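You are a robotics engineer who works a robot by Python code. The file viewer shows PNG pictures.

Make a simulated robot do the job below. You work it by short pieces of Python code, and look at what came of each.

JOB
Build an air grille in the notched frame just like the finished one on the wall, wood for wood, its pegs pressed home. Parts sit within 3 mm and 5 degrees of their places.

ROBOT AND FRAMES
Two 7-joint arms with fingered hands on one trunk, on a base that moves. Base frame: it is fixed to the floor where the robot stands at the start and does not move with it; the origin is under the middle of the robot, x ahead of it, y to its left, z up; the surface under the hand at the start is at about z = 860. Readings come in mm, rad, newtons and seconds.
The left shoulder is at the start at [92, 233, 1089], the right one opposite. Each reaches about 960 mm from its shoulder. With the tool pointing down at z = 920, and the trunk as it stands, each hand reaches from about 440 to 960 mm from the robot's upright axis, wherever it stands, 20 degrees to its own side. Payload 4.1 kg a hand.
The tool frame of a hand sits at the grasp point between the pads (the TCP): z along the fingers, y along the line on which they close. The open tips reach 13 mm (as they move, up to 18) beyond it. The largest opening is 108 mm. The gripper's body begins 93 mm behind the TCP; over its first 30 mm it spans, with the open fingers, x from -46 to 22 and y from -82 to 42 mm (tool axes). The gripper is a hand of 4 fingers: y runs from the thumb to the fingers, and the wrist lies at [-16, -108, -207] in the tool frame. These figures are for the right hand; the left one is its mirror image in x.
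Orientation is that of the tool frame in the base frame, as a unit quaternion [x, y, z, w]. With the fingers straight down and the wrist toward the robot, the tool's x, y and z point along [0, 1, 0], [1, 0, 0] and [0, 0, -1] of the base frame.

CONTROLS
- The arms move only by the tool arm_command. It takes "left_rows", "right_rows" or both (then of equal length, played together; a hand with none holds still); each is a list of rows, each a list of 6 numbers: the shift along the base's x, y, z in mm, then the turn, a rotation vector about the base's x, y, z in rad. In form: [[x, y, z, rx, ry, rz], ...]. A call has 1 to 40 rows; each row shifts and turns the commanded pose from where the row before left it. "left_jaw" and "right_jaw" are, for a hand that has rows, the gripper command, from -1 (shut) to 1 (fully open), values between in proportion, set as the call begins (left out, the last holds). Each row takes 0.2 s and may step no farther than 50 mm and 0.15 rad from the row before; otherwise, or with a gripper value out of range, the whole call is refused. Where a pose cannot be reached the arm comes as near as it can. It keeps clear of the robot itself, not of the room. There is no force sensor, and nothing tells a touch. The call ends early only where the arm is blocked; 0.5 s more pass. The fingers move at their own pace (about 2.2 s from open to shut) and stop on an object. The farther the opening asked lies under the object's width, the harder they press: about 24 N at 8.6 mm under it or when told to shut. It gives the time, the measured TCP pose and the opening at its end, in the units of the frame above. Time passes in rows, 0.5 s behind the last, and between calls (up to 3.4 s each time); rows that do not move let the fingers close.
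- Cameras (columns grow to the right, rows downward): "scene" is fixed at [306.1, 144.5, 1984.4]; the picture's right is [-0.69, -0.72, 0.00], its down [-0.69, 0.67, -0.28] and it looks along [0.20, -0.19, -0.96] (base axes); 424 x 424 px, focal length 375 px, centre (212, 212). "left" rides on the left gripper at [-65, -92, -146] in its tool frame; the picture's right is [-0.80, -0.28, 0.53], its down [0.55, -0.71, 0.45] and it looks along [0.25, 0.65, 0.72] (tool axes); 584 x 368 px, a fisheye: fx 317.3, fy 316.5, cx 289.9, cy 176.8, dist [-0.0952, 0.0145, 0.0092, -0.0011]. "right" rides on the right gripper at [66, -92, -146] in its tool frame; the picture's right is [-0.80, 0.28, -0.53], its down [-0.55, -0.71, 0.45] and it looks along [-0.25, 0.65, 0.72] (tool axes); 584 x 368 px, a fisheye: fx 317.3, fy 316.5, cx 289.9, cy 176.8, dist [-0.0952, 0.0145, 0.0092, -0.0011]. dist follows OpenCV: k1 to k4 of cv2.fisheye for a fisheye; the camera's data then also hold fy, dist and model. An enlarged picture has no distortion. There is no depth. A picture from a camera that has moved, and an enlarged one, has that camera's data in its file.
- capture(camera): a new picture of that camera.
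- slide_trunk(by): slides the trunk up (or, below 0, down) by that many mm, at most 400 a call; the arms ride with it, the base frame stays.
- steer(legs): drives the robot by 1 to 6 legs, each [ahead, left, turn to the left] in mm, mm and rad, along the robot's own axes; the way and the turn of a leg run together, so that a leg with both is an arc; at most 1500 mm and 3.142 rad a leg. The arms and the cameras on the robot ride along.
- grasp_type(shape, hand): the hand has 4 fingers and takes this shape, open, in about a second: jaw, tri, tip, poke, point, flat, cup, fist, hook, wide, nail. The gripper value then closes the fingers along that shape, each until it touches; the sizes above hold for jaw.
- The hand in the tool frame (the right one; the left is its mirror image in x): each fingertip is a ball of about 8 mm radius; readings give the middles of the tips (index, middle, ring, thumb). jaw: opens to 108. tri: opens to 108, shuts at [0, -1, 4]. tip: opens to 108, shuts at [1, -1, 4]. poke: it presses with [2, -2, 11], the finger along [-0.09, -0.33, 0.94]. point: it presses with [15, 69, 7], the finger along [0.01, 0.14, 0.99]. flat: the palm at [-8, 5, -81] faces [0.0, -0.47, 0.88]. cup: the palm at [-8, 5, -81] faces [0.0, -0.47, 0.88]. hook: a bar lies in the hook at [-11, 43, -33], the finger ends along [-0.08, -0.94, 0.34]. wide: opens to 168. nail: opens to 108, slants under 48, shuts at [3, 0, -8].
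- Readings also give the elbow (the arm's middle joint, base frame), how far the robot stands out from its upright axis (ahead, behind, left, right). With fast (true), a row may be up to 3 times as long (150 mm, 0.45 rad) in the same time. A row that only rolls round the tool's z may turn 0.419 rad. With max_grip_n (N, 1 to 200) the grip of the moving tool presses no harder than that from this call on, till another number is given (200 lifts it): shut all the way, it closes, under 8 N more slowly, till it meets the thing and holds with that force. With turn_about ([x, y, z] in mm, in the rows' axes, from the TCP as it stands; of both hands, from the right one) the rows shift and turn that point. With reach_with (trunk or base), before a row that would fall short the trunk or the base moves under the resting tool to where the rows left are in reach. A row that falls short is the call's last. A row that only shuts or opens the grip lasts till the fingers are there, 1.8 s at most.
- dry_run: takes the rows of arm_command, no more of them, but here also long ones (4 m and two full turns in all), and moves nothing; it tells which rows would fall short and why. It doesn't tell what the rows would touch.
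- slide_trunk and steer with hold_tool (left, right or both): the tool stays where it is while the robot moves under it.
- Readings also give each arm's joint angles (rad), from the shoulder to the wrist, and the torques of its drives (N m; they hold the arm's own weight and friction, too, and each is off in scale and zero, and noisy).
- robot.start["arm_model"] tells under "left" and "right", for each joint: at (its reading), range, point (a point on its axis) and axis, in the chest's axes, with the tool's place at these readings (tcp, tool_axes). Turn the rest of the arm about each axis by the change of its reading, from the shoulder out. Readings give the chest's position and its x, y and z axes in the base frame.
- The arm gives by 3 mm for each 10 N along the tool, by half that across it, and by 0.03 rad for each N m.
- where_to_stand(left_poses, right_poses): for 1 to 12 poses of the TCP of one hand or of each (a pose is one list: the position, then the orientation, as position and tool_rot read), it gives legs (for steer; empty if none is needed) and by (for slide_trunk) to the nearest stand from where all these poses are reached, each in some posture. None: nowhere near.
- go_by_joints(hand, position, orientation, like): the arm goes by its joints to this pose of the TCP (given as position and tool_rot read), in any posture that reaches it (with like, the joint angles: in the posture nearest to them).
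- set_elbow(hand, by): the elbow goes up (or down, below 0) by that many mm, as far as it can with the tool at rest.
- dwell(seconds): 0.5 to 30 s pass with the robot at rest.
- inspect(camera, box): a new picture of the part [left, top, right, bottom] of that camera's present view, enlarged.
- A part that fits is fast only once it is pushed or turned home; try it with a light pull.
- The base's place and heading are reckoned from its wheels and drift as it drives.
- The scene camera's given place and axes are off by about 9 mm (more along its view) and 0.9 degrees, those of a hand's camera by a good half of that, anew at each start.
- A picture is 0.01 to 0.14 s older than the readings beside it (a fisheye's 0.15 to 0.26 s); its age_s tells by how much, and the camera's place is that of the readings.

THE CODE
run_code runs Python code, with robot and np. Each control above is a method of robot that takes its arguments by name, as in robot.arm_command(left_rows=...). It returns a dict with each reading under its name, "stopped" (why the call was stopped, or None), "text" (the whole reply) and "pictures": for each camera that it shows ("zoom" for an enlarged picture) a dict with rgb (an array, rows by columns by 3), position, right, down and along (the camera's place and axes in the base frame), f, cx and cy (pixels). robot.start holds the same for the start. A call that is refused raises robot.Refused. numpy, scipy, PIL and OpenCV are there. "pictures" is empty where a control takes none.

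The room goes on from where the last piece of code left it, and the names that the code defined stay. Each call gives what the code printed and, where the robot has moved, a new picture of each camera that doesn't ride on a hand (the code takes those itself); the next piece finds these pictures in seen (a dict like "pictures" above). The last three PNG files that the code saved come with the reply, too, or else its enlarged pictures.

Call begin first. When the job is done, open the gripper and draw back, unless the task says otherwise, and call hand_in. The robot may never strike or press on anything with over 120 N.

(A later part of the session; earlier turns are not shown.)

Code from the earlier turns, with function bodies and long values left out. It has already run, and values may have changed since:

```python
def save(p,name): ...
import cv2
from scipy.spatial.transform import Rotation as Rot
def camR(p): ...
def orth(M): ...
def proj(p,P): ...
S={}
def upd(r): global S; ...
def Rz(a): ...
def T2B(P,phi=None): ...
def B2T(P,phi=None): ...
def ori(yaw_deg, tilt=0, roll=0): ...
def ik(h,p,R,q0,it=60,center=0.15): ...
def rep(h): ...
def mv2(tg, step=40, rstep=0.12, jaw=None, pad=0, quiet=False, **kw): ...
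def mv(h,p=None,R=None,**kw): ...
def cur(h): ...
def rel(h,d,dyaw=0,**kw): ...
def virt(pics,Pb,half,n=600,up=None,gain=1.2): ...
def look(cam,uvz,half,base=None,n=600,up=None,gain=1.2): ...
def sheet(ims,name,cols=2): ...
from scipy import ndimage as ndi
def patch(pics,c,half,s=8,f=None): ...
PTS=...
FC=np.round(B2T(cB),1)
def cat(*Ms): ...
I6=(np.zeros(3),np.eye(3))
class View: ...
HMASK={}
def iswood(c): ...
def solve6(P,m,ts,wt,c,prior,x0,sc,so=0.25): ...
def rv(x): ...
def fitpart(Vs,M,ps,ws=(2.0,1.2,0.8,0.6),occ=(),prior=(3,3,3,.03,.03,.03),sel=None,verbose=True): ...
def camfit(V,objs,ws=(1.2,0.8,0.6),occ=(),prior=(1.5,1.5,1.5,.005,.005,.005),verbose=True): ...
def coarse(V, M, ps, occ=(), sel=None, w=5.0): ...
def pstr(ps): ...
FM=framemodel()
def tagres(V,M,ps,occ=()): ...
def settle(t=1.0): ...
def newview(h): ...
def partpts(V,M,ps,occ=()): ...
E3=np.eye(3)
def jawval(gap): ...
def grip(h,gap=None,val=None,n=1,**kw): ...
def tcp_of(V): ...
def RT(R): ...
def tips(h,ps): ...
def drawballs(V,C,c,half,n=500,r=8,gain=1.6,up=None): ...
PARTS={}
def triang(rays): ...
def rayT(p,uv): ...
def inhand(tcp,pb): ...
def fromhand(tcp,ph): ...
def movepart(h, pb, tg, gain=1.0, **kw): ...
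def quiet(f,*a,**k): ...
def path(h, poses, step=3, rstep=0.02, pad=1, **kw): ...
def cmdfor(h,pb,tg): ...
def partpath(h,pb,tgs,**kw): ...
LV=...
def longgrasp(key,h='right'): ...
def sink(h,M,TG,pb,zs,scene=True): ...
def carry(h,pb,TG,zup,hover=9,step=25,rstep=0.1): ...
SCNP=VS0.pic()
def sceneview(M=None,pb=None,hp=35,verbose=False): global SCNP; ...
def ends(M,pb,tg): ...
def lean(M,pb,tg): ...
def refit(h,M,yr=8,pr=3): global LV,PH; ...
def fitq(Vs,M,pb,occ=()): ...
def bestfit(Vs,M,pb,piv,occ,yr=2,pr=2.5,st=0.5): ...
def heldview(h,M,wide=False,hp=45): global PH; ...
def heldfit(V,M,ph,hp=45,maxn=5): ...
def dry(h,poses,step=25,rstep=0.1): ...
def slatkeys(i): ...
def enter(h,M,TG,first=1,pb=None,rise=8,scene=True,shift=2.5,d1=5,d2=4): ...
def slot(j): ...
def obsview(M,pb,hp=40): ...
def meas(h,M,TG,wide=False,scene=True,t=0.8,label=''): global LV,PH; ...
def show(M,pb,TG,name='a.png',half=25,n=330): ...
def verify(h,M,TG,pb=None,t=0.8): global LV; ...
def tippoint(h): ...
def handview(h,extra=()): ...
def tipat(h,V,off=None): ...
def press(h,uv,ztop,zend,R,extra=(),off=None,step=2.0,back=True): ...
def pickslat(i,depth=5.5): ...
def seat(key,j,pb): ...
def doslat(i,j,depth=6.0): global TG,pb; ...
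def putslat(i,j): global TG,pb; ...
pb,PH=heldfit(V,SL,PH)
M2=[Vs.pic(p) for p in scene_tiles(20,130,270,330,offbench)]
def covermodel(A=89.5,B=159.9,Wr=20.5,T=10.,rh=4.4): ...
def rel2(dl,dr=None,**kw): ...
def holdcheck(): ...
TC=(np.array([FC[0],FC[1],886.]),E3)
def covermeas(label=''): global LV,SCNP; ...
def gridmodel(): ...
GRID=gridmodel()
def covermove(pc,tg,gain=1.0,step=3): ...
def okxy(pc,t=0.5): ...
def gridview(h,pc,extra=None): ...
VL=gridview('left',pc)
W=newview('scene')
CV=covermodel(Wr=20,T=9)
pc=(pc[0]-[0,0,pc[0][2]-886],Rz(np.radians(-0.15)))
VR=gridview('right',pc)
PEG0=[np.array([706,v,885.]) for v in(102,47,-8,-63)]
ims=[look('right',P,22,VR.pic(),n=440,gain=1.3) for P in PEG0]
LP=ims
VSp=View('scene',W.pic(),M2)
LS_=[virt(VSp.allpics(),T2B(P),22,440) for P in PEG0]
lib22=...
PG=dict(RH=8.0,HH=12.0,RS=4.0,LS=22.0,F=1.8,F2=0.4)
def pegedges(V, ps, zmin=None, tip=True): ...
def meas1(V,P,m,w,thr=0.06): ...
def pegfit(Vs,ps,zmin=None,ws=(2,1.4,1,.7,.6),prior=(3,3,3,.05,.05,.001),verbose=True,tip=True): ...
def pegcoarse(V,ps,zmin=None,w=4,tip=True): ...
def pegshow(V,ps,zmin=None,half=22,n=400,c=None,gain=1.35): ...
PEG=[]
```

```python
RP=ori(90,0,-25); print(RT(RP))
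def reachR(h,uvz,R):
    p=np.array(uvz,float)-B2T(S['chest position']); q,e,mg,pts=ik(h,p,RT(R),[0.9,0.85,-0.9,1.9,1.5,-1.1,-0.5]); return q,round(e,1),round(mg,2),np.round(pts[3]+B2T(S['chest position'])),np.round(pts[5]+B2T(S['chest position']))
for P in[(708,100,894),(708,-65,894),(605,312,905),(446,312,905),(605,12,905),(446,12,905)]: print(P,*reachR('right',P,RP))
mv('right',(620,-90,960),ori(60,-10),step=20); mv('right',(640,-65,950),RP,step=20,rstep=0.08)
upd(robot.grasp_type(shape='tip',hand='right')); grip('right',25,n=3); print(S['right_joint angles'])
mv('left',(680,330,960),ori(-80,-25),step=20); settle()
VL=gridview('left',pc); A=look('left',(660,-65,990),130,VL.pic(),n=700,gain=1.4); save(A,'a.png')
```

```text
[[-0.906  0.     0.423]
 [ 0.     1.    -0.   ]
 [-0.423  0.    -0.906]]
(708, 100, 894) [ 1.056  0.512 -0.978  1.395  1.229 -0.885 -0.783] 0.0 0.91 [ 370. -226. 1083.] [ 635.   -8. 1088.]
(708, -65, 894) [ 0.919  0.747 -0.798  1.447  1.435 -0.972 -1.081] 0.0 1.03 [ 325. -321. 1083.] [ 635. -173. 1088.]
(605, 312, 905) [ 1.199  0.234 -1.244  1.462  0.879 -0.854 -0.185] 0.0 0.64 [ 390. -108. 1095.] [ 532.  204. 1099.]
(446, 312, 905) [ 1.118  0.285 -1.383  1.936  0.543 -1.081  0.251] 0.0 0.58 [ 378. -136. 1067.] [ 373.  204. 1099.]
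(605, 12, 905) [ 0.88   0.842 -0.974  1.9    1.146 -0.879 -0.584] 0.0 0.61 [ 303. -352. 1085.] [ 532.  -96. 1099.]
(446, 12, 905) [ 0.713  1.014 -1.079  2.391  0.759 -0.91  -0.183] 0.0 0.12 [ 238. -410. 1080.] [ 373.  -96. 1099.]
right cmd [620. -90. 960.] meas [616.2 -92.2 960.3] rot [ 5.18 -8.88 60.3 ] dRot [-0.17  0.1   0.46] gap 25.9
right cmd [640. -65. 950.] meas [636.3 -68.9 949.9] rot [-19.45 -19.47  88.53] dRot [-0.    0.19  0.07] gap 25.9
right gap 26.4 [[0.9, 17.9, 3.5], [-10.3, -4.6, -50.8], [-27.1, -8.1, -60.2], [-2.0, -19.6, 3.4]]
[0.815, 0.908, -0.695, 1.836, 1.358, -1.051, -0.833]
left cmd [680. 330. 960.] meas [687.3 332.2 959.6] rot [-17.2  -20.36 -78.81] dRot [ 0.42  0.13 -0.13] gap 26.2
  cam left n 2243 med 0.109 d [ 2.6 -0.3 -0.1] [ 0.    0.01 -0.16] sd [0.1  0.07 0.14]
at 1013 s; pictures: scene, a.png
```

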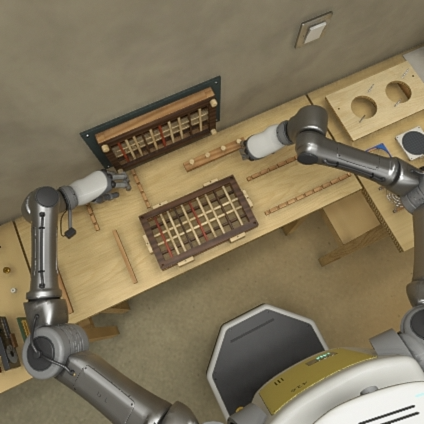

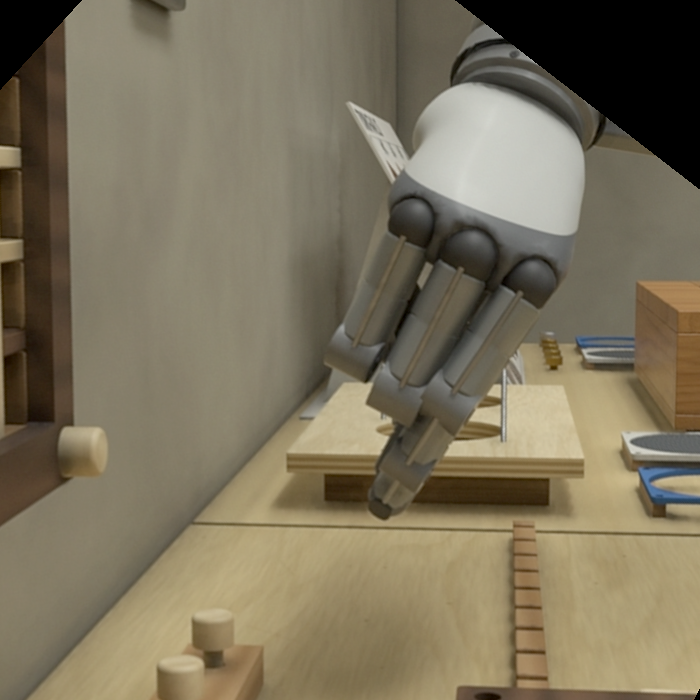

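```python
RP=ori(90,0,-33)
for y in(90,110,125):
    for P in[(446,12,905),(446,312,905)]: print(y,P,*reachR('right',P,ori(y,0,-33)))
lib23=r'''
def pinchpt(h):
    T=np.array(S[h+'_fingertips']); return (T[0]+T[3])/2
GP=np.array([0.9,-0.3,4.0])
def pegbox(ps): return ps[0]+np.array([[a,b,c] for a in(-11,11) for b in(-11,11) for c in(-24,0,14)])
def worldview(h,extra=None,placed=()):
    V=newview(h); pc=PARTS['C'][1]; oc=[(CV,pc)]
    if extra is not None:
        m=HMASK.pop(h); V.cover(extra,hp=40,maxn=2); HMASK[h]=m
    V.cover(partpts(V,CV,pc),hp=55,maxn=4)
    V.o=V.o-coarse(V,GC,I6,w=4); camfit(V,[(GC,I6,None)],ws=(1.5,1,.7,.6),verbose=False); return V
def gcmodel():
    t,R=PARTS['C'][1]; C=dict(P=CV['P']@R.T+t,D=CV['D']@R.T,N1=CV['N1']@R.T,N2=CV['N2']@R.T,r=CV['r'],tag=CV['tag'])
    s=np.array([k[:3]!='bot' for k in C['tag']]); C={k:v[s] for k,v in C.items()}
    g=(GRID['tag']=='top')&(np.abs(GRID['P'][:,0]-FC[0])<68)&(np.abs(GRID['P'][:,1]-FC[1])<138)
    G=cat(C,{k:GRID[k][g] for k in C}); G['boxes']=np.r_[GRID['boxes'],CV['boxes']+t]; return G
def pegview(h,i):
    settle(0.7); V=worldview(h,pegbox(PEG[i])); p0=PEG[i]; d=pegcoarse(V,p0,877,w=3,tip=False)
    p1=pegfit([V],(p0[0]+d,p0[1]),zmin=877,prior=(.6,.6,.3,.002,.002,.001),verbose=False,tip=False); q=pegfit.q
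    t,R=tcp_of(V); gp=t+R@GP-(p1[0]+[0,0,6])
    print('  cam %d/%.2f'%(V.n,V.med),'peg',np.round(p1[0]-p0[0],1),q[0],'%.2f'%q[1],'pinch point off',np.round(gp,1),'rot',np.round(np.degrees(Rot.from_matrix(R@RT(RP).T).as_rotvec()),1))
    if V.med>0.2 or q[0][0]<30: raise RuntimeError('poor fit')
    return V,p1,gp
def topeg(i):
    h='right'; v=PEG[i][0][1]; g=PEG[i][0]+[0,0,6]-RT(RP)@GP
    grip(h,27,n=2); quiet(mv,h,[665,v,930],RP,step=25,rstep=0.08); quiet(mv,h,g+[-8,0,20],RP,step=12)
    V,p1,gp=pegview(h,i); quiet(rel,h,np.array([0,0,18.])-gp,step=6,pad=1)
    V,p1,gp=pegview(h,i); quiet(rel,h,-gp,step=5,pad=1)
    for k in range(4):
        V,p1,gp=pegview(h,i)
        if abs(gp[0])<0.7 and abs(gp[1])<1.0 and abs(gp[2])<0.8: break
        quiet(rel,h,-gp*0.8,step=3,pad=1)
    return V,p1
'''
open('lib23.py','w').write(lib23); exec(lib23); GC=gcmodel()
V,p1=topeg(3)
ps=tcp_of(V); Cc=tips('right',ps)[[0,3]]; print(Cc-p1[0])
VL=worldview('left',pegbox(PEG[3]))
sheet([pegshow(V,p1,877,half=30,n=500),drawballs(V,Cc,p1[0],30),drawballs(VL,Cc,p1[0]+[0,0,20],50)],'a.png',3)
```

```text
90 (446, 12, 905) [ 0.7    1.034 -1.182  2.412  0.482 -0.85  -0.096] 0.0 0.1 [ 230. -416. 1081.] [ 347.  -96. 1087.]
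90 (446, 312, 905) [ 1.059  0.259 -1.404  1.951  0.352 -1.138  0.23 ] 0.0 0.56 [ 365. -133. 1044.] [ 347.  204. 1087.]
110 (446, 12, 905) [ 0.622  1.021 -0.926  2.359  1.08  -0.831 -0.794] 0.0 0.15 [ 216. -419. 1068.] [ 390. -124. 1087.]
110 (446, 312, 905) [ 1.014  0.32  -1.294  1.956  0.65  -0.946 -0.263] 0.0 0.56 [ 360. -160. 1038.] [ 390.  176. 1087.]
125 (446, 12, 905) [ 0.658  1.007 -0.84   2.264  1.484 -0.92  -1.24 ] 0.0 0.25 [ 229. -414. 1074.] [ 427. -134. 1087.]
125 (446, 312, 905) [ 1.04   0.351 -1.233  1.918  0.994 -0.871 -0.678] 0.0 0.6 [ 366. -169. 1051.] [ 427.  166. 1087.]
right gap 27.6 [[-1.0, 21.3, 3.6], [-10.3, -4.6, -50.8], [-27.1, -8.1, -60.2], [-0.9, -21.9, 2.9]]
  cam 232/0.04 peg [-0.2  0.1 -0.3] [99] 0.03 pinch point off [-7.6 -4.  19.1] rot [-0.   0.2  0.1]
  cam 184/0.03 peg [-0.1 -0.2 -0.3] [99] 0.03 pinch point off [-0.7  0.8 18.9] rot [-0.   0.2  0. ]
  cam 93/0.03 peg [-0.3  0.3 -0.5] [100] 0.03 pinch point off [-0.1 -0.   0. ] rot [-0.   0.2  0. ]
[[  1.263  21.559   7.399]
 [  0.816 -21.641   7.954]]
at 1020 s; pictures: scene, a.png
```

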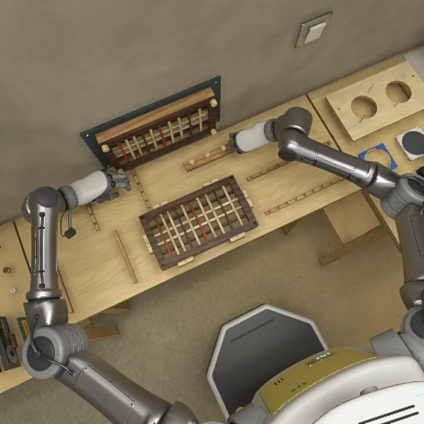

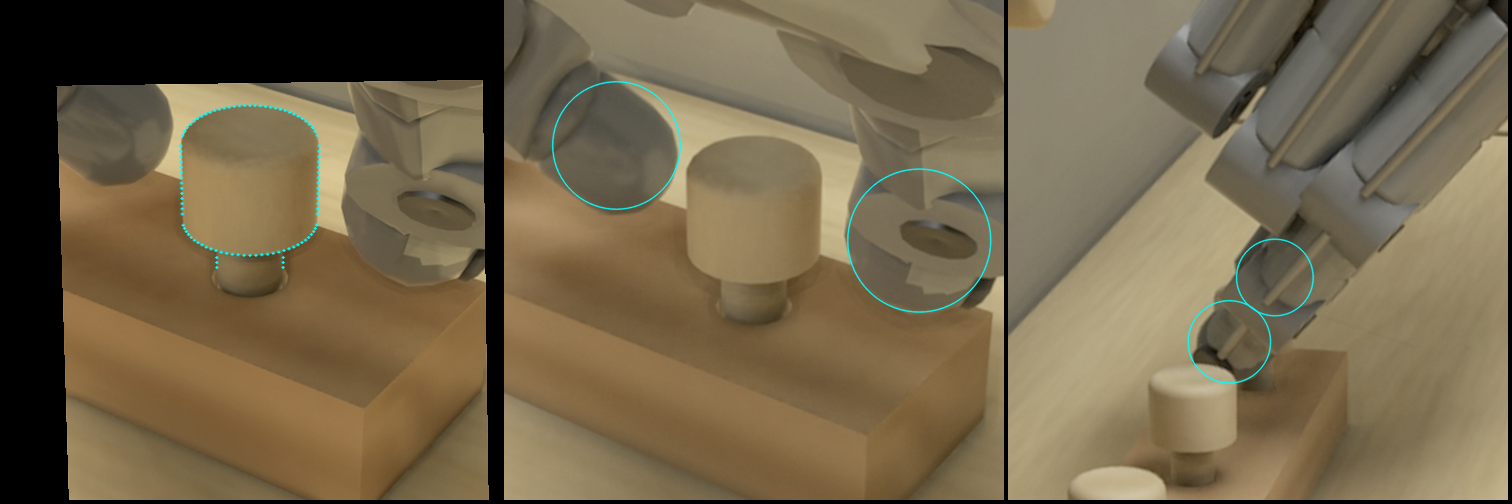

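```python
lib24=r'''
def pegheld(h,V=None,w=3):
    global PH
    V=V or newview(h); tcp=tcp_of(V); p0=fromhand(tcp,PH); HMASK.pop(h,None); V.cover(pegbox(p0),hp=40,maxn=2)
    best=None
    for a in(0,-6,6,-12,12):
        c=p0[0]+p0[1][:,2]*6; dR=rv(tcp[1][:,1]*np.radians(a)); q0=(c+dR@(p0[0]-c),dR@p0[1]); q0=(q0[0]+pegcoarse(V,q0,w=w),q0[1])
        p1=pegfit([V],q0,prior=(1,1,1,.06,.06,.06),verbose=False); q=pegfit.q
        if best is None or q[0][0]>best[1][0][0]+3: best=(p1,q)
    PH=inhand(tcp,best[0]); return V,best[0],best[1]
def tilt(ps): return np.round(np.degrees(ps[1][:2,2]),1)
'''
open('lib24.py','w').write(lib24); exec(lib24)
PH=inhand(tcp_of(V),p1)
grip('right',val=-1,n=3,max_grip_n=7); settle(0.6)
rel('right',(0,0,10),step=2.5,pad=1); settle(0.6)
V,pp,q=pegheld('right'); print(np.round(pp[0],1),tilt(pp),q[:2],PH[0],S['right_finger_gap']); i1=pegshow(V,pp,half=28,n=500)
rel('right',(0,0,13),step=3,pad=1); settle(0.6)
V,pp,q=pegheld('right'); print(np.round(pp[0],1),tilt(pp),q[:2],PH[0],S['right_finger_gap'])
sheet([i1,pegshow(V,pp,half=28,n=500)],'a.png',3)
```

```text
right gap 12.5 [[1.0, 12.2, 4.3], [-8.1, -4.2, -59.0], [-27.7, -6.5, -67.7], [0.1, -15.4, 2.6]]
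right cmd [707.2 -61.7 904.5] meas [704.7 -64.5 905.7] rot [-25.83 -25.68  87.5 ] dRot [-0.14  0.14  0.17] gap 10.0
[707.  -67.1 895.8] [ 1.7 -3.6] ([122], 0.06557044597669844) [ 3.726 -2.011  9.471] 10.0
right cmd [707.2 -61.7 917.5] meas [702.9 -64.1 918.6] rot [-25.83 -25.68  87.5 ] dRot [-0.14  0.14  0.17] gap 10.0
[705.9 -66.7 910.1] [ 4.6 -1.4] ([139], 0.12036597045008238) [ 4.147 -2.413  9.295] 10.0
at 1026 s; pictures: scene, a.png
```

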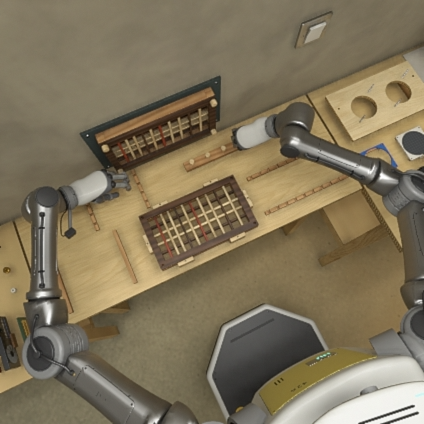

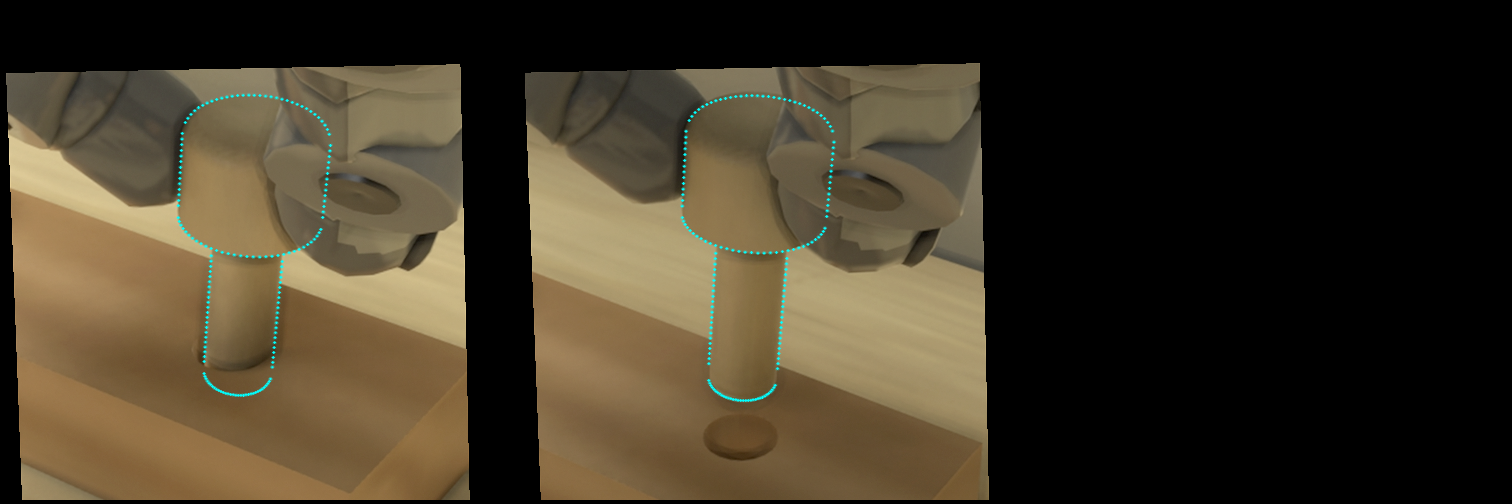

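```python
lib25=r'''
def holepos(k):
    t,R=PARTS['C'][1]; c=t+R@(PTS[k]-FC)+[0,0,9]; return np.r_[(c[:2]+PTS[k][:2])/2,895.]
def pegmeas(H,label='',zmin=895.3,t=0.8,verbose=False,held=True,p0=None):
    global PH,LV
    if t: settle(t)
    V=worldview('right',None); 
    if held: V,pp,q=pegheld('right',V,w=2.5)
    else:
        pp=p0; HMASK.pop('right',None); V.cover(pegbox(pp),hp=40,maxn=2)
    W=worldview('left',pegbox(pp))
    if held:
        d=pegcoarse(W,pp,zmin,w=3); ray_=pp[0]-V.o; ray_/=np.linalg.norm(ray_); a=pp[0]-W.o; a/=np.linalg.norm(a); rp=ray_-a*(ray_@a); pp=(pp[0]+ray_*np.clip(d@rp/(rp@rp),-3,3),pp[1])
    pp=pegfit([V,W],pp,zmin=zmin,ws=(2,1.4,1,.7,.6),prior=(2,2,2,.08,.08,.08),verbose=verbose); q=pegfit.q; LV=[V,W]
    if held: PH=inhand(tcp_of(V),pp)
    tipp=pp[0]-pp[1][:,2]*PG['LS']
    print(label,'head',np.round(pp[0]-H,2),'tip',np.round(tipp-H,2),'tilt',tilt(pp),'fit',q[0],'%.2f'%q[1],'cams',['%d/%.2f'%(a.n,a.med) for a in LV],'inhand',np.round(PH[0],1))
    return pp
def pegtarget(H,ztip,pp,d=(0,0)):
    a=pp[1][:,2]; w=np.cross(a,[0,0,1.]); return H+[d[0],d[1],ztip+PG['LS']],rv(w)@pp[1]
def pshow(pp,name='a.png',zmin=895.3): sheet([pegshow(W,pp,zmin,half=26,n=450,c=pp[0]-[0,0,8]) for W in LV],name,3)
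'''
open('lib25.py','w').write(lib25); exec(lib25)
H=holepos('F_fr'); print(H)
rel('right',(-25,0,22),step=8); mv('right',H+[0,0,34]+(cur('right')-pp[0]-[-25,0,22]),step=15)
mv('left',(650,260,965),ori(-90,-22),step=20)
pp=pegmeas(H,verbose=True); pshow(pp)
```

```text
[604.758  12.284 895.   ]
right cmd [682.2 -61.7 939.5] meas [680.3 -64.3 939.1] rot [-25.83 -25.68  87.5 ] dRot [-0.14  0.14  0.17] gap 10.3
right cmd [606.   17.4 936.4] meas [602.5  13.9 936.2] rot [-25.84 -25.69  87.37] dRot [-0.11  0.12  0.04] gap 10.4
left cmd [650. 260. 965.] meas [654.7 261.9 960.1] rot [-17.14 -17.14 -88.87] dRot [ 0.16 -0.01 -0.06] gap 26.2
     bot:-0.00(31) hs:0.00(21) ss:-0.18(44) tip:-0.10(33) top:-0.00(30)
     bot:0.18(26) hs:-0.11(20) ss:-0.06(28) tip:0.27(23) top:-0.06(28)
 head [-1.15 -2.95 32.37] tip [-2.58 -2.34 10.43] tilt [ 3.7 -1.6] fit [136, 59] 0.19 cams ['1333/0.07', '2240/0.11'] inhand [ 5.  -3.9  6.6]
at 1032 s; pictures: scene, a.png
```

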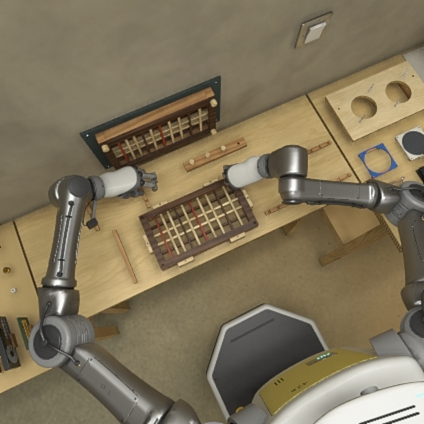

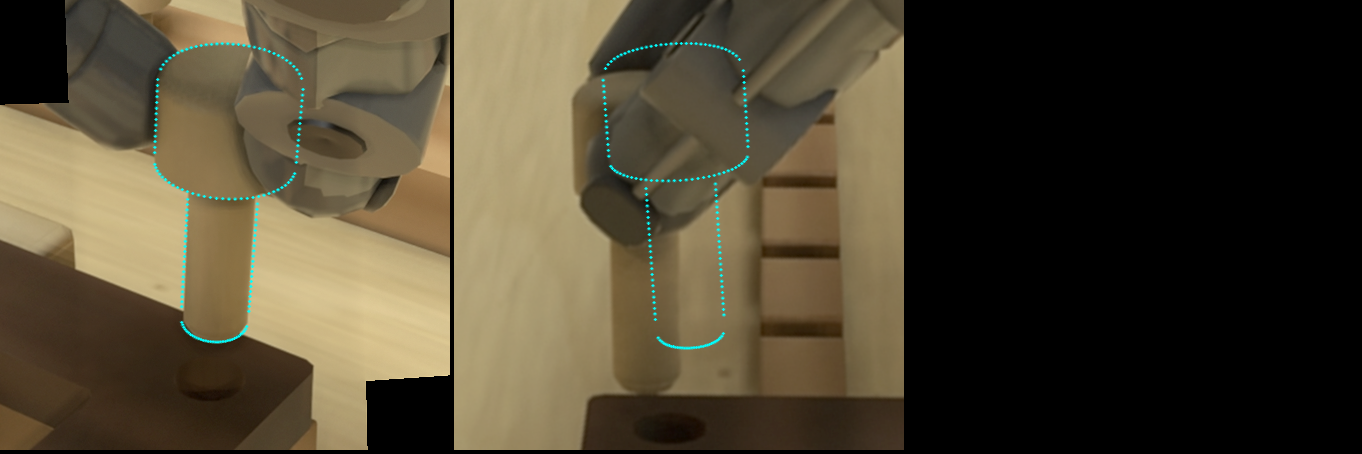

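```python
lib26=r'''
_pe=pegedges if '_pe' not in globals() else _pe
def pegedges(V,ps,zmin=None,tip=True):
    P,N,T=_pe(V,ps,zmin,tip)
    if getattr(V,'low',False):
        z=(P-ps[0])@ps[1][:,2]; ok=((T=='ss')&(z<-11))|(T=='tip'); return P[ok],N[ok],T[ok]
    return P,N,T
def pegscore(V,ps,zmin):
    P,N,T=pegedges(V,ps,zmin)
    if len(P)==0: return 0
    C,f=V.col(P[:,None]+np.array([-.45,.45])[None,:,None]*N[:,None]); g=np.linalg.norm(C[:,1]-C[:,0],axis=1)/(C.mean((1,2))+25)
    return (np.minimum(g,0.15)*(f>0)*np.where(T=='tip',0.5,1)).sum()
def pegjoint(V,W,pp,zmin):
    best=(-1,); c=pp[0]+pp[1][:,2]*3; r=c-V.o; D=np.linalg.norm(r); r/=D; ax=np.cross(r,[0,0,1.]); ax/=np.linalg.norm(ax)
    for d in np.arange(-5,5.1,0.4):
        for a in np.arange(-8,8.1,1.5):
            dR=rv(ax*np.radians(a)); q=(c+d*r+dR@(pp[0]-c),dR@pp[1]); s=pegscore(W,q,zmin)+pegscore(V,q,zmin)*0.3
            if s>best[0]: best=(s,q,d,a)
    return best[1]
def pegmeas(H,label='',zmin=895.3,t=0.8,verbose=False,held=True,p0=None):
    global PH,LV
    if t: settle(t)
    V=worldview('right',None)
    if held:
        tcp=tcp_of(V); pp=fromhand(tcp,PH); HMASK.pop('right',None); V.cover(pegbox(pp),hp=40,maxn=2)
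        pp=(pp[0]+pegcoarse(V,pp,zmin,w=2.5),pp[1]); pp=pegfit([V],pp,zmin=zmin,prior=(1,1,1,.06,.06,.06),verbose=False)
    else:
        pp=p0; HMASK.pop('right',None); V.cover(pegbox(pp),hp=40,maxn=2)
    W=worldview('left',pegbox(pp)); W.low=held
    if held and pp[0][2]-14>zmin: pp=pegjoint(V,W,pp,zmin)
    pp=pegfit([V,W],pp,zmin=zmin,ws=(1.4,1,.7,.6),prior=(1,1,1,.06,.06,.06),verbose=verbose); q=pegfit.q; LV=[V,W]
    if held: PH=inhand(tcp_of(V),pp)
    tipp=pp[0]-pp[1][:,2]*PG['LS']
    print(label,'head',np.round(pp[0]-H,2),'tip',np.round(tipp-H,2),'tilt',tilt(pp),'fit',q[0],'%.2f'%q[1],'cams',['%d/%.2f'%(a.n,a.med) for a in LV],'inhand',np.round(PH[0],1))
    return pp
'''
open('lib26.py','w').write(lib26); exec(lib26)
V,W=LV; W.low=True
p0=fromhand(tcp_of(V),(np.array([4.147,-2.413,9.295]),PH[1]))
for LS in(23,24,25):
    PG['LS']=LS; a=(p0[0]+pegcoarse(V,p0,w=2.5),p0[1]); a=pegfit([V],a,prior=(1,1,1,.06,.06,.06),verbose=False); a=pegjoint(V,W,a,895.3); a=pegfit([V,W],a,ws=(1.4,1,.7,.6),prior=(1,1,1,.06,.06,.06)); print(LS,a[0]-H,tilt(a),pegfit.q[:2])
    if LS==24: pp=a
PG['LS']=24; pshow(pp); PH=inhand(tcp_of(V),pp)
```

```text
bot:-0.00(32) hs:-0.04(24) ss:-0.04(48) tip:-0.10(33) top:0.39(30)
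     ss:-0.15(30) tip:0.15(31)
23 [ 3.527  0.381 28.973] [ 2.8 -1.2] ([132, 42], 0.08613226164168737)
     bot:0.02(32) hs:-0.07(26) ss:-0.05(48) tip:-0.09(33) top:0.06(29)
     ss:-0.22(30) tip:0.18(30)
24 [ 2.878 -0.085 29.839] [ 0.3 -2.9] ([150, 42], 0.06951949897523325)
     bot:-0.10(33) hs:-0.05(23) ss:-0.05(50) tip:-0.07(33) top:-0.18(30)
     ss:-0.14(34) tip:0.08(29)
25 [ 2.045 -0.73  30.618] [-2.4 -4.8] ([153, 46], 0.10239902620263241)
at 1032 s; pictures: a.png
```

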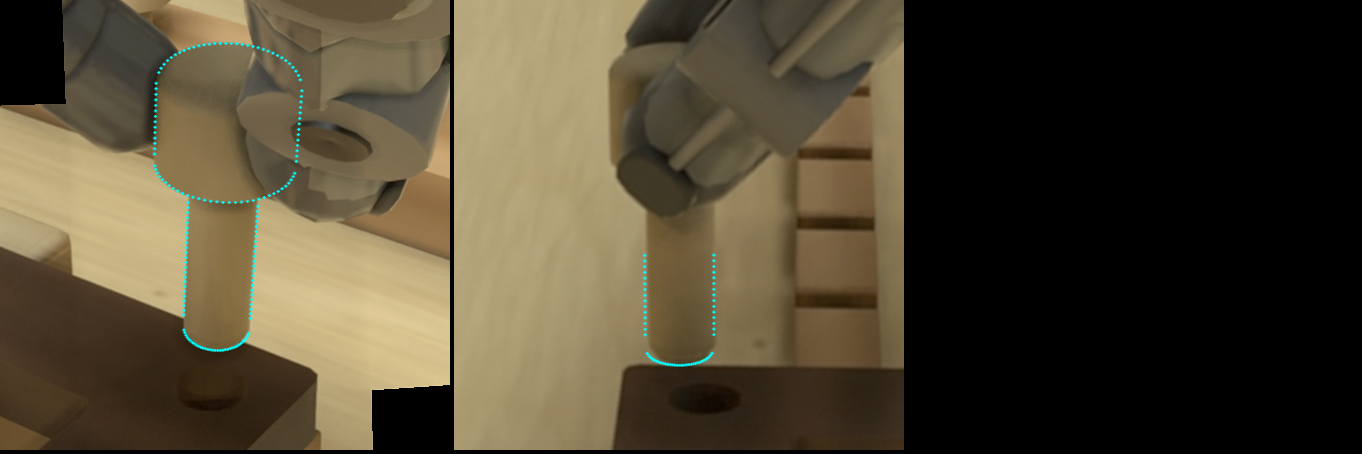

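```python
lib27=r'''
def pegin(H,pp):
    def tp(pp): return pp[0]-pp[1][:,2]*PG['LS']-H
    for attempt in range(4):
        for i in range(5):
            e=tp(pp)
            if np.hypot(*e[:2])<0.7 and 0.5<e[2]<4 and np.abs(tilt(pp)).max()<2.5: break
            tg=pegtarget(H,2.2,pp); g=1.0 if np.hypot(*e[:2])>1.5 else 0.75
            quiet(movepart,'right',pp,tg,gain=g,step=2.5,rstep=0.02,pad=1); pp=pegmeas(H,'aim')
        partpath('right',pp,[pegtarget(H,z,pp,d) for z,d in[(0.5,(0,0)),(-0.5,(.6,0)),(-1.0,(0,.6)),(-1.5,(-.6,0)),(-2,(0,-.6)),(-3.5,(0,0))]],step=1.5)
        pp=pegmeas(H,'in')
        if tp(pp)[2]<-1.8: return pp
    raise RuntimeError('peg not in')
'''
open('lib27.py','w').write(lib27); exec(lib27)
pp=pegin(H,pp); pshow(pp)
```

```text
aim head [ 0.85  1.07 26.33] tip [0.87 1.19 2.33] tilt [-0.  -0.3] fit [152, 62] 0.07 cams ['1261/0.08', '2224/0.11'] inhand [ 3.2 -1.4 10.3]
aim head [ 0.79 -0.04 26.33] tip [ 0.79 -0.1   2.33] tilt [-0.   0.1] fit [152, 65] 0.07 cams ['1372/0.08', '2220/0.11'] inhand [ 3.1 -1.2 10.7]
aim head [ 0.57 -0.37 26.32] tip [ 0.61 -0.42  2.32] tilt [-0.1  0.1] fit [148, 62] 0.06 cams ['1246/0.07', '2220/0.11'] inhand [ 3.1 -1.2 10.7]
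aim head [-0.63 -0.37 26.38] tip [-0.48 -0.41  2.38] tilt [-0.4  0.1] fit [148, 61] 0.07 cams ['1382/0.08', '2233/0.11'] inhand [ 3.1 -1.2 10.6]
in head [-0.44  0.1  19.99] tip [-0.28  0.3  -4.01] tilt [-0.4 -0.5] fit [109, 23] 0.06 cams ['1336/0.08', '2231/0.11'] inhand [ 3.2 -1.4 10.4]
at 1040 s; pictures: scene, a.png
```

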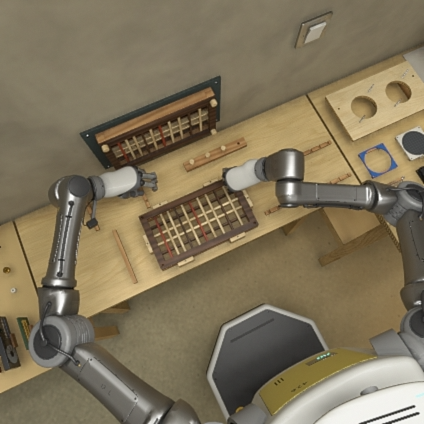

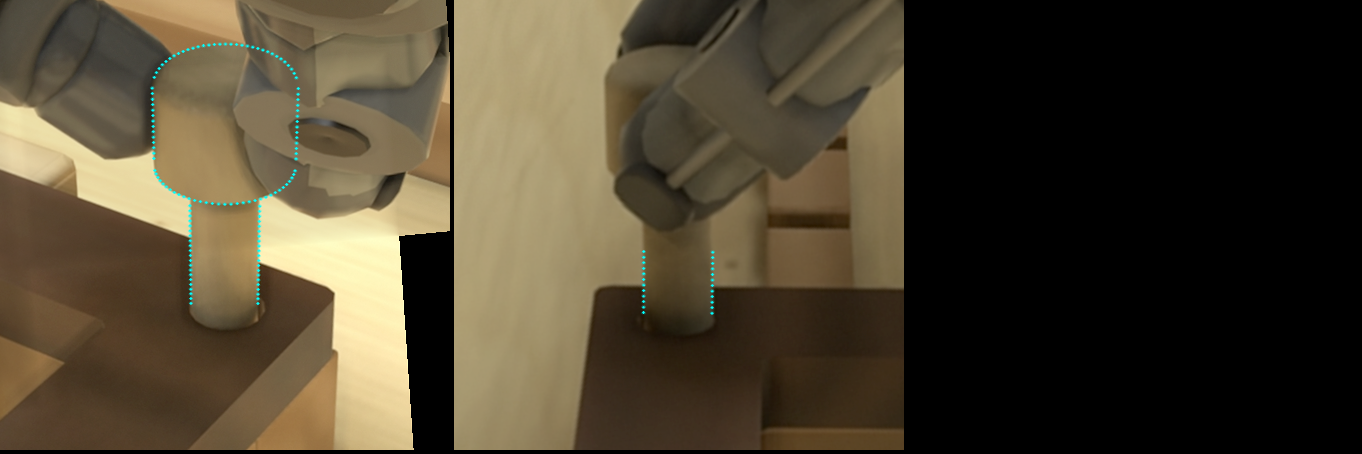

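```python
lib28=r'''
def pegz(H,label='',both=True,t=0.8,zs=np.arange(-1,22,0.5)):
    # a peg standing in its hole: find the head's height
    global LV
    if t: settle(t)
    box=H+np.array([[a,b,c] for a in(-11,11) for b in(-11,11) for c in(-2,15,34)])
    Vs=[worldview(h,box) for h in(('right','left') if both else ('right',))]
    def sc(z):
        s=0
        for V in Vs:
            P,N,T=pegedges(V,(H+[0,0,z],E3),895.3,False); k=(T=='top')|(T=='bot')
            if k.sum()==0: continue
            P,N=P[k],N[k]; C,f=V.col(P[:,None]+np.array([-.6,.6])[None,:,None]*N[:,None]); s+=(np.minimum(np.linalg.norm(C[:,1]-C[:,0],axis=1)/(C.mean((1,2))+25),0.2)*(f>0)).sum()
        return s
    z=zs[np.argmax([sc(z) for z in zs])]
    pp=pegfit(Vs,(H+[0,0,z],E3),zmin=894.9,ws=(1.2,.8,.6),prior=(.3,.3,2,.02,.02,.02),verbose=False,tip=False); LV=Vs
    print(label,'head',np.round(pp[0]-H,2),'tilt',tilt(pp),'fit',pegfit.q[0],'%.2f'%pegfit.q[1],'cams',['%d/%.2f'%(a.n,a.med) for a in Vs]); return pp
def pegsink(H,pp,heads=(13,7)):
    for z in heads:
        partpath('right',pp,[(H+[0,0,z],pp[1])],step=1.5); z0=pp[0][2]-H[2]; pp=pegz(H,'sink',both=False,zs=np.arange(z-3,z0+1,0.5))
        if pp[0][2]-H[2]>z+2.5: print('  stops short'); break
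    return pp
'''
open('lib28.py','w').write(lib28); exec(lib28)
pp=pegsink(H,pp); i1=pegshow(LV[0],pp,895.3,26,450)
grip('right',26,n=3); rel('right',(0,0,22),step=6)
pp=pegz(H,'released'); sheet([i1]+[pegshow(W,pp,894.9,26,450) for W in LV],'a.png',3)
```

```text
sink head [-0.    0.01 15.79] tilt [ 0.9 -2.1] fit [62] 0.20 cams ['1385/0.08']
  stops short
right gap 23.7 [[-0.1, 21.2, 4.2], [-8.5, -4.0, -51.3], [-26.3, -8.4, -59.7], [-1.4, -20.9, 3.0]]
right cmd [602.6  17.8 941.4] meas [600.1  14.8 942. ] rot [-28.07 -23.7   88.15] dRot [-0.11 -0.15  0.06] gap 23.7
released head [ 0.8   0.99 15.3 ] tilt [1.2 2.4] fit [121, 111] 0.04 cams ['1372/0.08', '2224/0.11']
at 1046 s; pictures: scene, a.png
```

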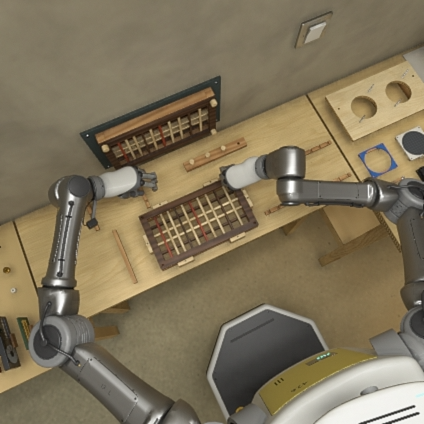

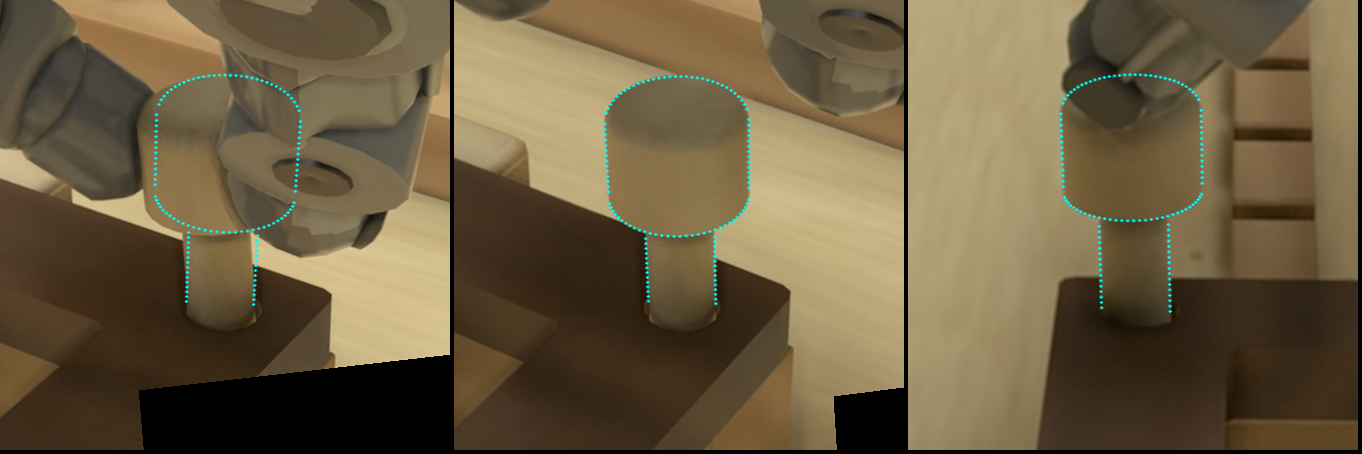

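```python
STAND={'F_fr':pp}
lib29=r'''
def pickpeg(i):
    global PH
    c=cur('right'); quiet(mv,'right',[c[0],c[1],max(c[2],960)],step=12); quiet(mv,'right',[650,PEG[i][0][1],960],RP,step=25,rstep=0.08)
    V,p1=topeg(i); PH=inhand(tcp_of(V),p1)
    grip('right',val=-1,n=3,max_grip_n=7); settle(0.6)
    quiet(rel,'right',(1,0,10),step=2.5,pad=0); quiet(rel,'right',(0,0,12),step=3,pad=1); settle(0.6)
    V,pp,q=pegheld('right'); print('  lifted',np.round(pp[0],1),tilt(pp),q[:2],np.round(PH[0],1),S['right_finger_gap'])
    global LV; LV=[V]
    if q[0][0]<100 or pp[0][2]<901: pshow(pp,zmin=None); raise RuntimeError('peg hold doubtful')
    return pp
def carrypeg(pp,H,yaw=90):
    a=(pp[0]+[-30,0,18],pp[1]); b=(np.r_[pp[0][0]-60,pp[0][1],958],pp[1]); dR=Rz(np.radians(yaw-90)); c=(np.r_[H[:2],958],dR@pp[1]); d=(H+[0,0,33],dR@pp[1])
    cs=[cmdfor('right',pp,t) for t in(a,b,c,d)]
    path('right',cs[:2],step=10,pad=0); path('right',cs[2:3],step=22,rstep=0.07,pad=0); path('right',cs[3:],step=8)
def setpeg(k,pp):
    H=holepos(k); pp=pegmeas(H,'start'); pp=pegin(H,pp)
    partpath('right',pp,[(H+[0,0,15.0],pp[1])],step=1.5); settle(0.5)
    grip('right',26,n=3); quiet(rel,'right',(0,0,24),step=6)
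    pp=pegz(H,'released'); STAND[k]=pp; sheet([pegshow(W,pp,894.9,26,400) for W in LV],'a.png',3); return pp
'''
open('lib29.py','w').write(lib29); exec(lib29)
mv('left',(650,500,965),ori(-90,-22),step=25)
pp=pickpeg(2); pshow(pp,zmin=None)
```

```text
left cmd [650. 500. 965.] meas [657.3 494.1 959.9] rot [-17.11 -17.31 -88.52] dRot [ 0.05 -0.07  0.29] gap 26.2
right gap 24.5 [[-0.1, 21.2, 4.2], [-8.5, -4.0, -51.3], [-26.3, -8.4, -59.7], [-1.1, -22.3, 2.8]]
  cam 350/0.06 peg [-0.3  0.3 -0.3] [99] 0.03 pinch point off [-7.3 -2.9 20.3] rot [-0.2 -0.1  0.1]
  cam 307/0.07 peg [-0.   0.  -0.1] [99] 0.03 pinch point off [-1.5 -0.2 18.3] rot [-0.3 -0.1  0.1]
  cam 157/0.04 peg [-0.2  0.1 -0.2] [99] 0.03 pinch point off [ 0.6 -1.  -0.7] rot [-0.3 -0.1  0.1]
right gap 11.1 [[0.9, 11.3, 4.7], [-9.2, -4.7, -56.7], [-26.5, -7.8, -65.3], [0.1, -15.2, 2.4]]
  lifted [708.8  -9.6 906.2] [-3.5 -0.2] ([159], 0.05392664104987841) [ 5.  -1.1  9.4] 11.7
at 1063 s; pictures: scene, a.png
```

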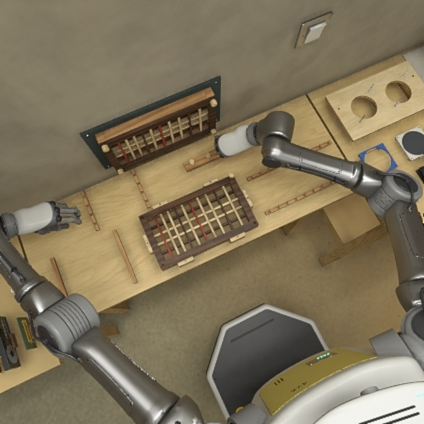

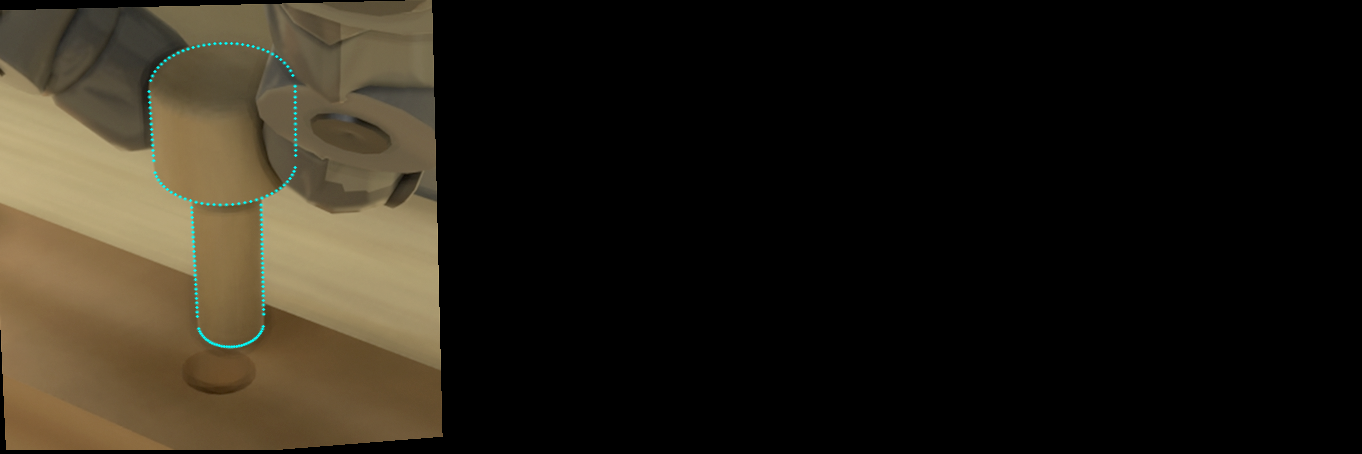

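```python
print(S['left_joint angles'],B2T(S['left_elbow']))
H=holepos('F_fl'); carrypeg(pp,H); pp=setpeg('F_fl',pp)
```

```text
[1.175, 0.703, -0.213, 0.372, 1.663, -1.861, -1.67] [ 361.712  519.07  1172.8  ]
start head [ 0.01 -2.17 32.89] tip [ 1.64 -1.11  8.97] tilt [-3.9 -2.5] fit [157, 63] 0.05 cams ['500/0.06', '2206/0.13'] inhand [ 5.7 -2.6  7.3]
aim head [-2.49 -0.46 26.37] tip [-2.55 -0.86  2.37] tilt [0.2 1. ] fit [150, 65] 0.05 cams ['529/0.06', '2142/0.14'] inhand [ 5.8 -2.6  7.2]
aim head [-0.29  0.34 27.11] tip [-0.18  0.27  3.11] tilt [-0.3  0.2] fit [158, 62] 0.05 cams ['515/0.05', '2138/0.13'] inhand [ 5.9 -2.6  7.2]
in head [ 1.05 -0.07 20.35] tip [ 1.04 -0.06 -3.65] tilt [ 0. -0.] fit [118, 26] 0.03 cams ['509/0.06', '2099/0.14'] inhand [ 5.9 -2.6  7. ]
right gap 25.9 [[1.1, 21.0, 5.3], [-10.3, -4.6, -51.8], [-28.0, -7.2, -60.2], [-0.9, -21.2, 3.2]]
released head [ 1.13  0.65 15.98] tilt [2.7 1.4] fit [120, 57] 0.04 cams ['588/0.07', '2214/0.12']
at 1085 s; pictures: scene, a.png
```

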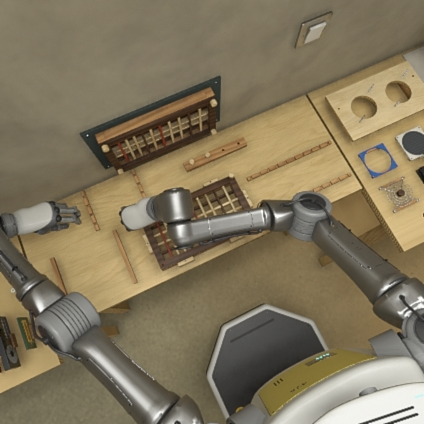

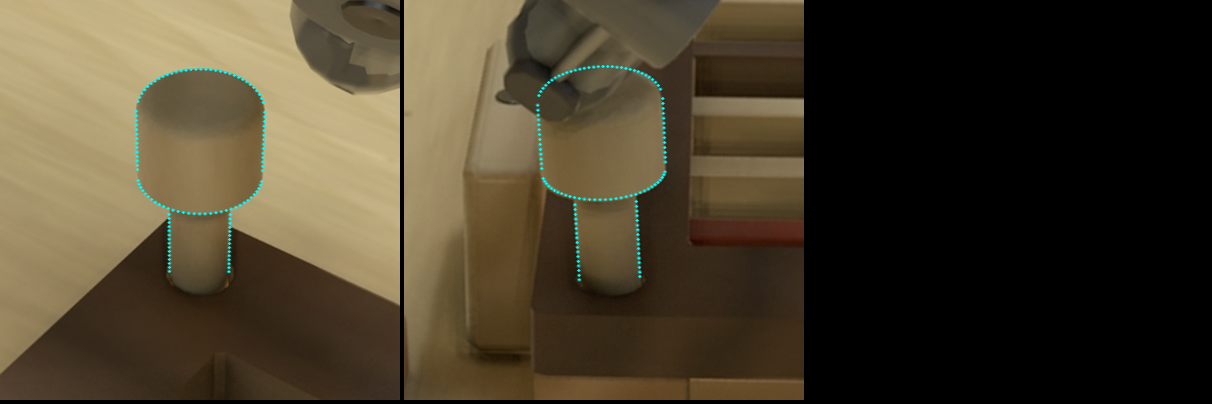

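```python
mv('left',(530,480,965),ori(-90,-22),step=25)
pp=pickpeg(1)
H=holepos('F_nl'); carrypeg(pp,H); pp=setpeg('F_nl',pp); print(S['right_joint angles'])
```

```text
left cmd [530. 480. 965.] meas [532.5 472.9 962.8] rot [-16.83 -17.35 -88.43] dRot [ 0.2  -0.25  0.44] gap 26.2
right gap 26.3 [[1.1, 21.0, 5.3], [-8.9, -4.2, -50.2], [-28.0, -7.2, -60.2], [-1.2, -21.7, 3.3]]
  cam 1647/0.14 peg [-0.2  0.1 -0.3] [100] 0.03 pinch point off [-8.7 -2.6 20.5] rot [-0.1  0.1  0.3]
  cam 1624/0.14 peg [-0.2  0.2 -0.3] [98] 0.03 pinch point off [ 1.   0.4 17.6] rot [-0.   0.1  0.3]
  cam 1151/0.12 peg [-0.2  0.1 -0.2] [100] 0.03 pinch point off [0.8 0.3 0. ] rot [-0.1  0.   0.3]
  cam 1143/0.12 peg [-0.2  0.1 -0.2] [101] 0.03 pinch point off [-0.6 -1.6 -0.1] rot [-0.1  0.1  0.3]
  cam 1192/0.13 peg [-0.2  0.2 -0.3] [100] 0.03 pinch point off [-0.2  0.3  0.3] rot [-0.1  0.1  0.3]
right gap 13.1 [[0.7, 11.9, 4.0], [-9.4, -3.9, -59.6], [-26.7, -5.7, -67.6], [-0.9, -14.9, 2.2]]
  lifted [706.8  44.4 906.3] [-0.6 -1.8] ([157], 0.05239183603525281) [ 3.8 -1.4  9.8] 12.3
start head [ 0.43  2.59 33.64] tip [0.73 2.98 9.64] tilt [-0.7 -0.9] fit [130, 62] 0.07 cams ['752/0.08', '2190/0.13'] inhand [ 3.6 -0.9  9.8]
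aim head [ 0.29 -1.29 26.84] tip [ 0.3  -1.32  2.84] tilt [-0.   0.1] fit [148, 63] 0.05 cams ['788/0.09', '2188/0.12'] inhand [ 3.6 -0.9  9.8]
aim head [ 0.02 -0.68 25.83] tip [ 0.06 -0.69  1.83] tilt [-0.1  0. ] fit [148, 61] 0.05 cams ['735/0.08', '2186/0.12'] inhand [ 3.5 -0.8 10. ]
in head [-2.82 -4.61 21.95] tip [-7.77 -5.1  -1.53] tilt [11.8  1.2] fit [75, 21] 0.16 cams ['710/0.10', '2154/0.12'] inhand [ 5.2 -4.7  6.6]
aim head [-0.63 -4.33 25.65] tip [-5.34 -3.56  2.13] tilt [11.2 -1.8] fit [94, 35] 0.25 cams ['788/0.10', '2197/0.12'] inhand [ 6.5 -9.2  6.8]
aim head [-5.83 -5.48 25.57] tip [-3.95 -2.63  1.81] tilt [-4.5 -6.8] fit [101, 36] 0.19 cams ['691/0.08', '2201/0.12'] inhand [  9.2 -13.9   3.6]
aim head [-1.76 -1.09 25.53] tip [-4.24 -2.4   1.69] tilt [5.9 3.1] fit [107, 35] 0.19 cams ['890/0.11', '2158/0.12'] inhand [  9.1 -15.2   1.1]
aim head [-1.57  1.17 33.05] tip [-3.26  1.19  9.11] tilt [ 4. -0.] fit [79, 32] 0.18 cams ['890/0.10', '2203/0.12'] inhand [  6.7 -14.9  -3.8]
aim head [-7.56 -1.52 26.49] tip [-3.96  0.82  2.88] tilt [-8.6 -5.6] fit [67, 36] 0.24 cams ['639/0.08', '2189/0.12'] inhand [  9.3 -15.9  -9.3]
in head [-2.08 -1.33 19.8 ] tip [-7.26 -3.99 -3.48] tilt [12.4  6.4] fit [77, 10] 0.22 cams ['842/0.10', '2136/0.13'] inhand [ 10.7 -17.7 -12.6]
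right gap 25.4 [[-0.5, 20.8, 4.5], [-8.6, -3.7, -51.2], [-26.7, -7.1, -60.2], [-1.6, -21.7, 3.1]]
released head [-0.02  0.42 19.89] tilt [-0.3  0.8] fit [50, 48] 0.28 cams ['1056/0.11', '2130/0.13']
[0.972, 0.098, -1.351, 1.888, 0.096, -1.393, -0.101]
at 1161 s; pictures: scene, a.png
```

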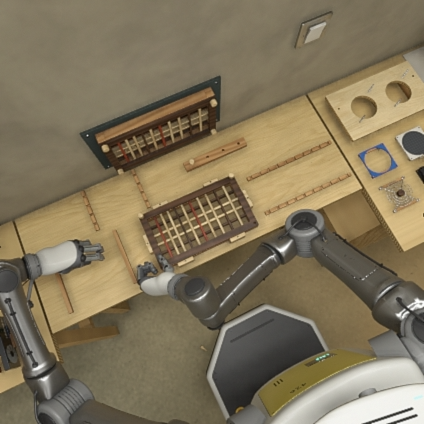

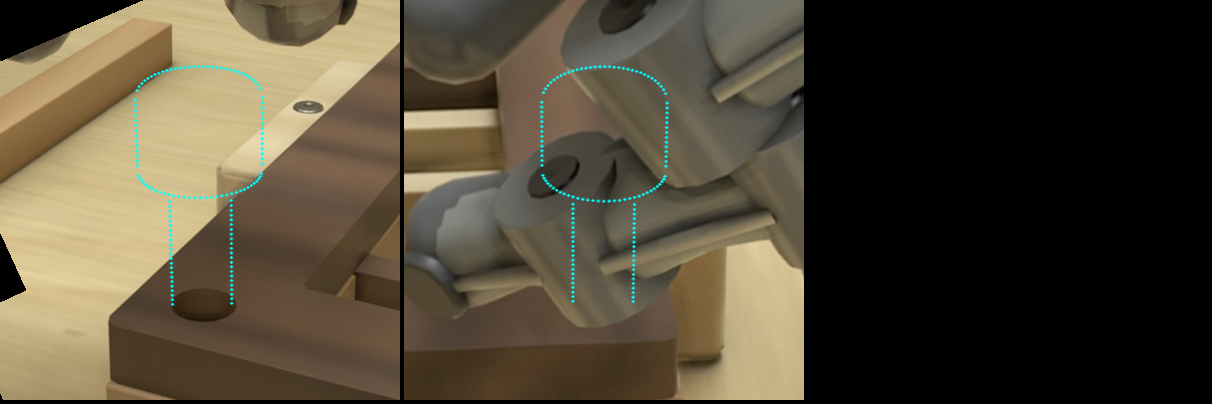

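```python
print(rep('right'))
rel('right',(0,0,40),step=8)
z1=robot.inspect(camera='scene',box=[170,315,241,386])['pictures']['zoom']
z2=robot.inspect(camera='scene',box=[130,170,270,310])['pictures']['zoom']
sheet([z1,z2],'a.png')
```

```text
right cmd [465.1 333.9 933. ] meas [462.5 329.2 933.4] rot [-49.08 -33.17  88.24] dRot [-0.22 -0.04  0.08] gap 25.4
right cmd [465.1 333.9 973. ] meas [462.1 329.2 971.4] rot [-49.1  -33.19  88.36] dRot [-0.28 -0.04  0.19] gap 25.4
at 1162 s; pictures: scene, a.png
```

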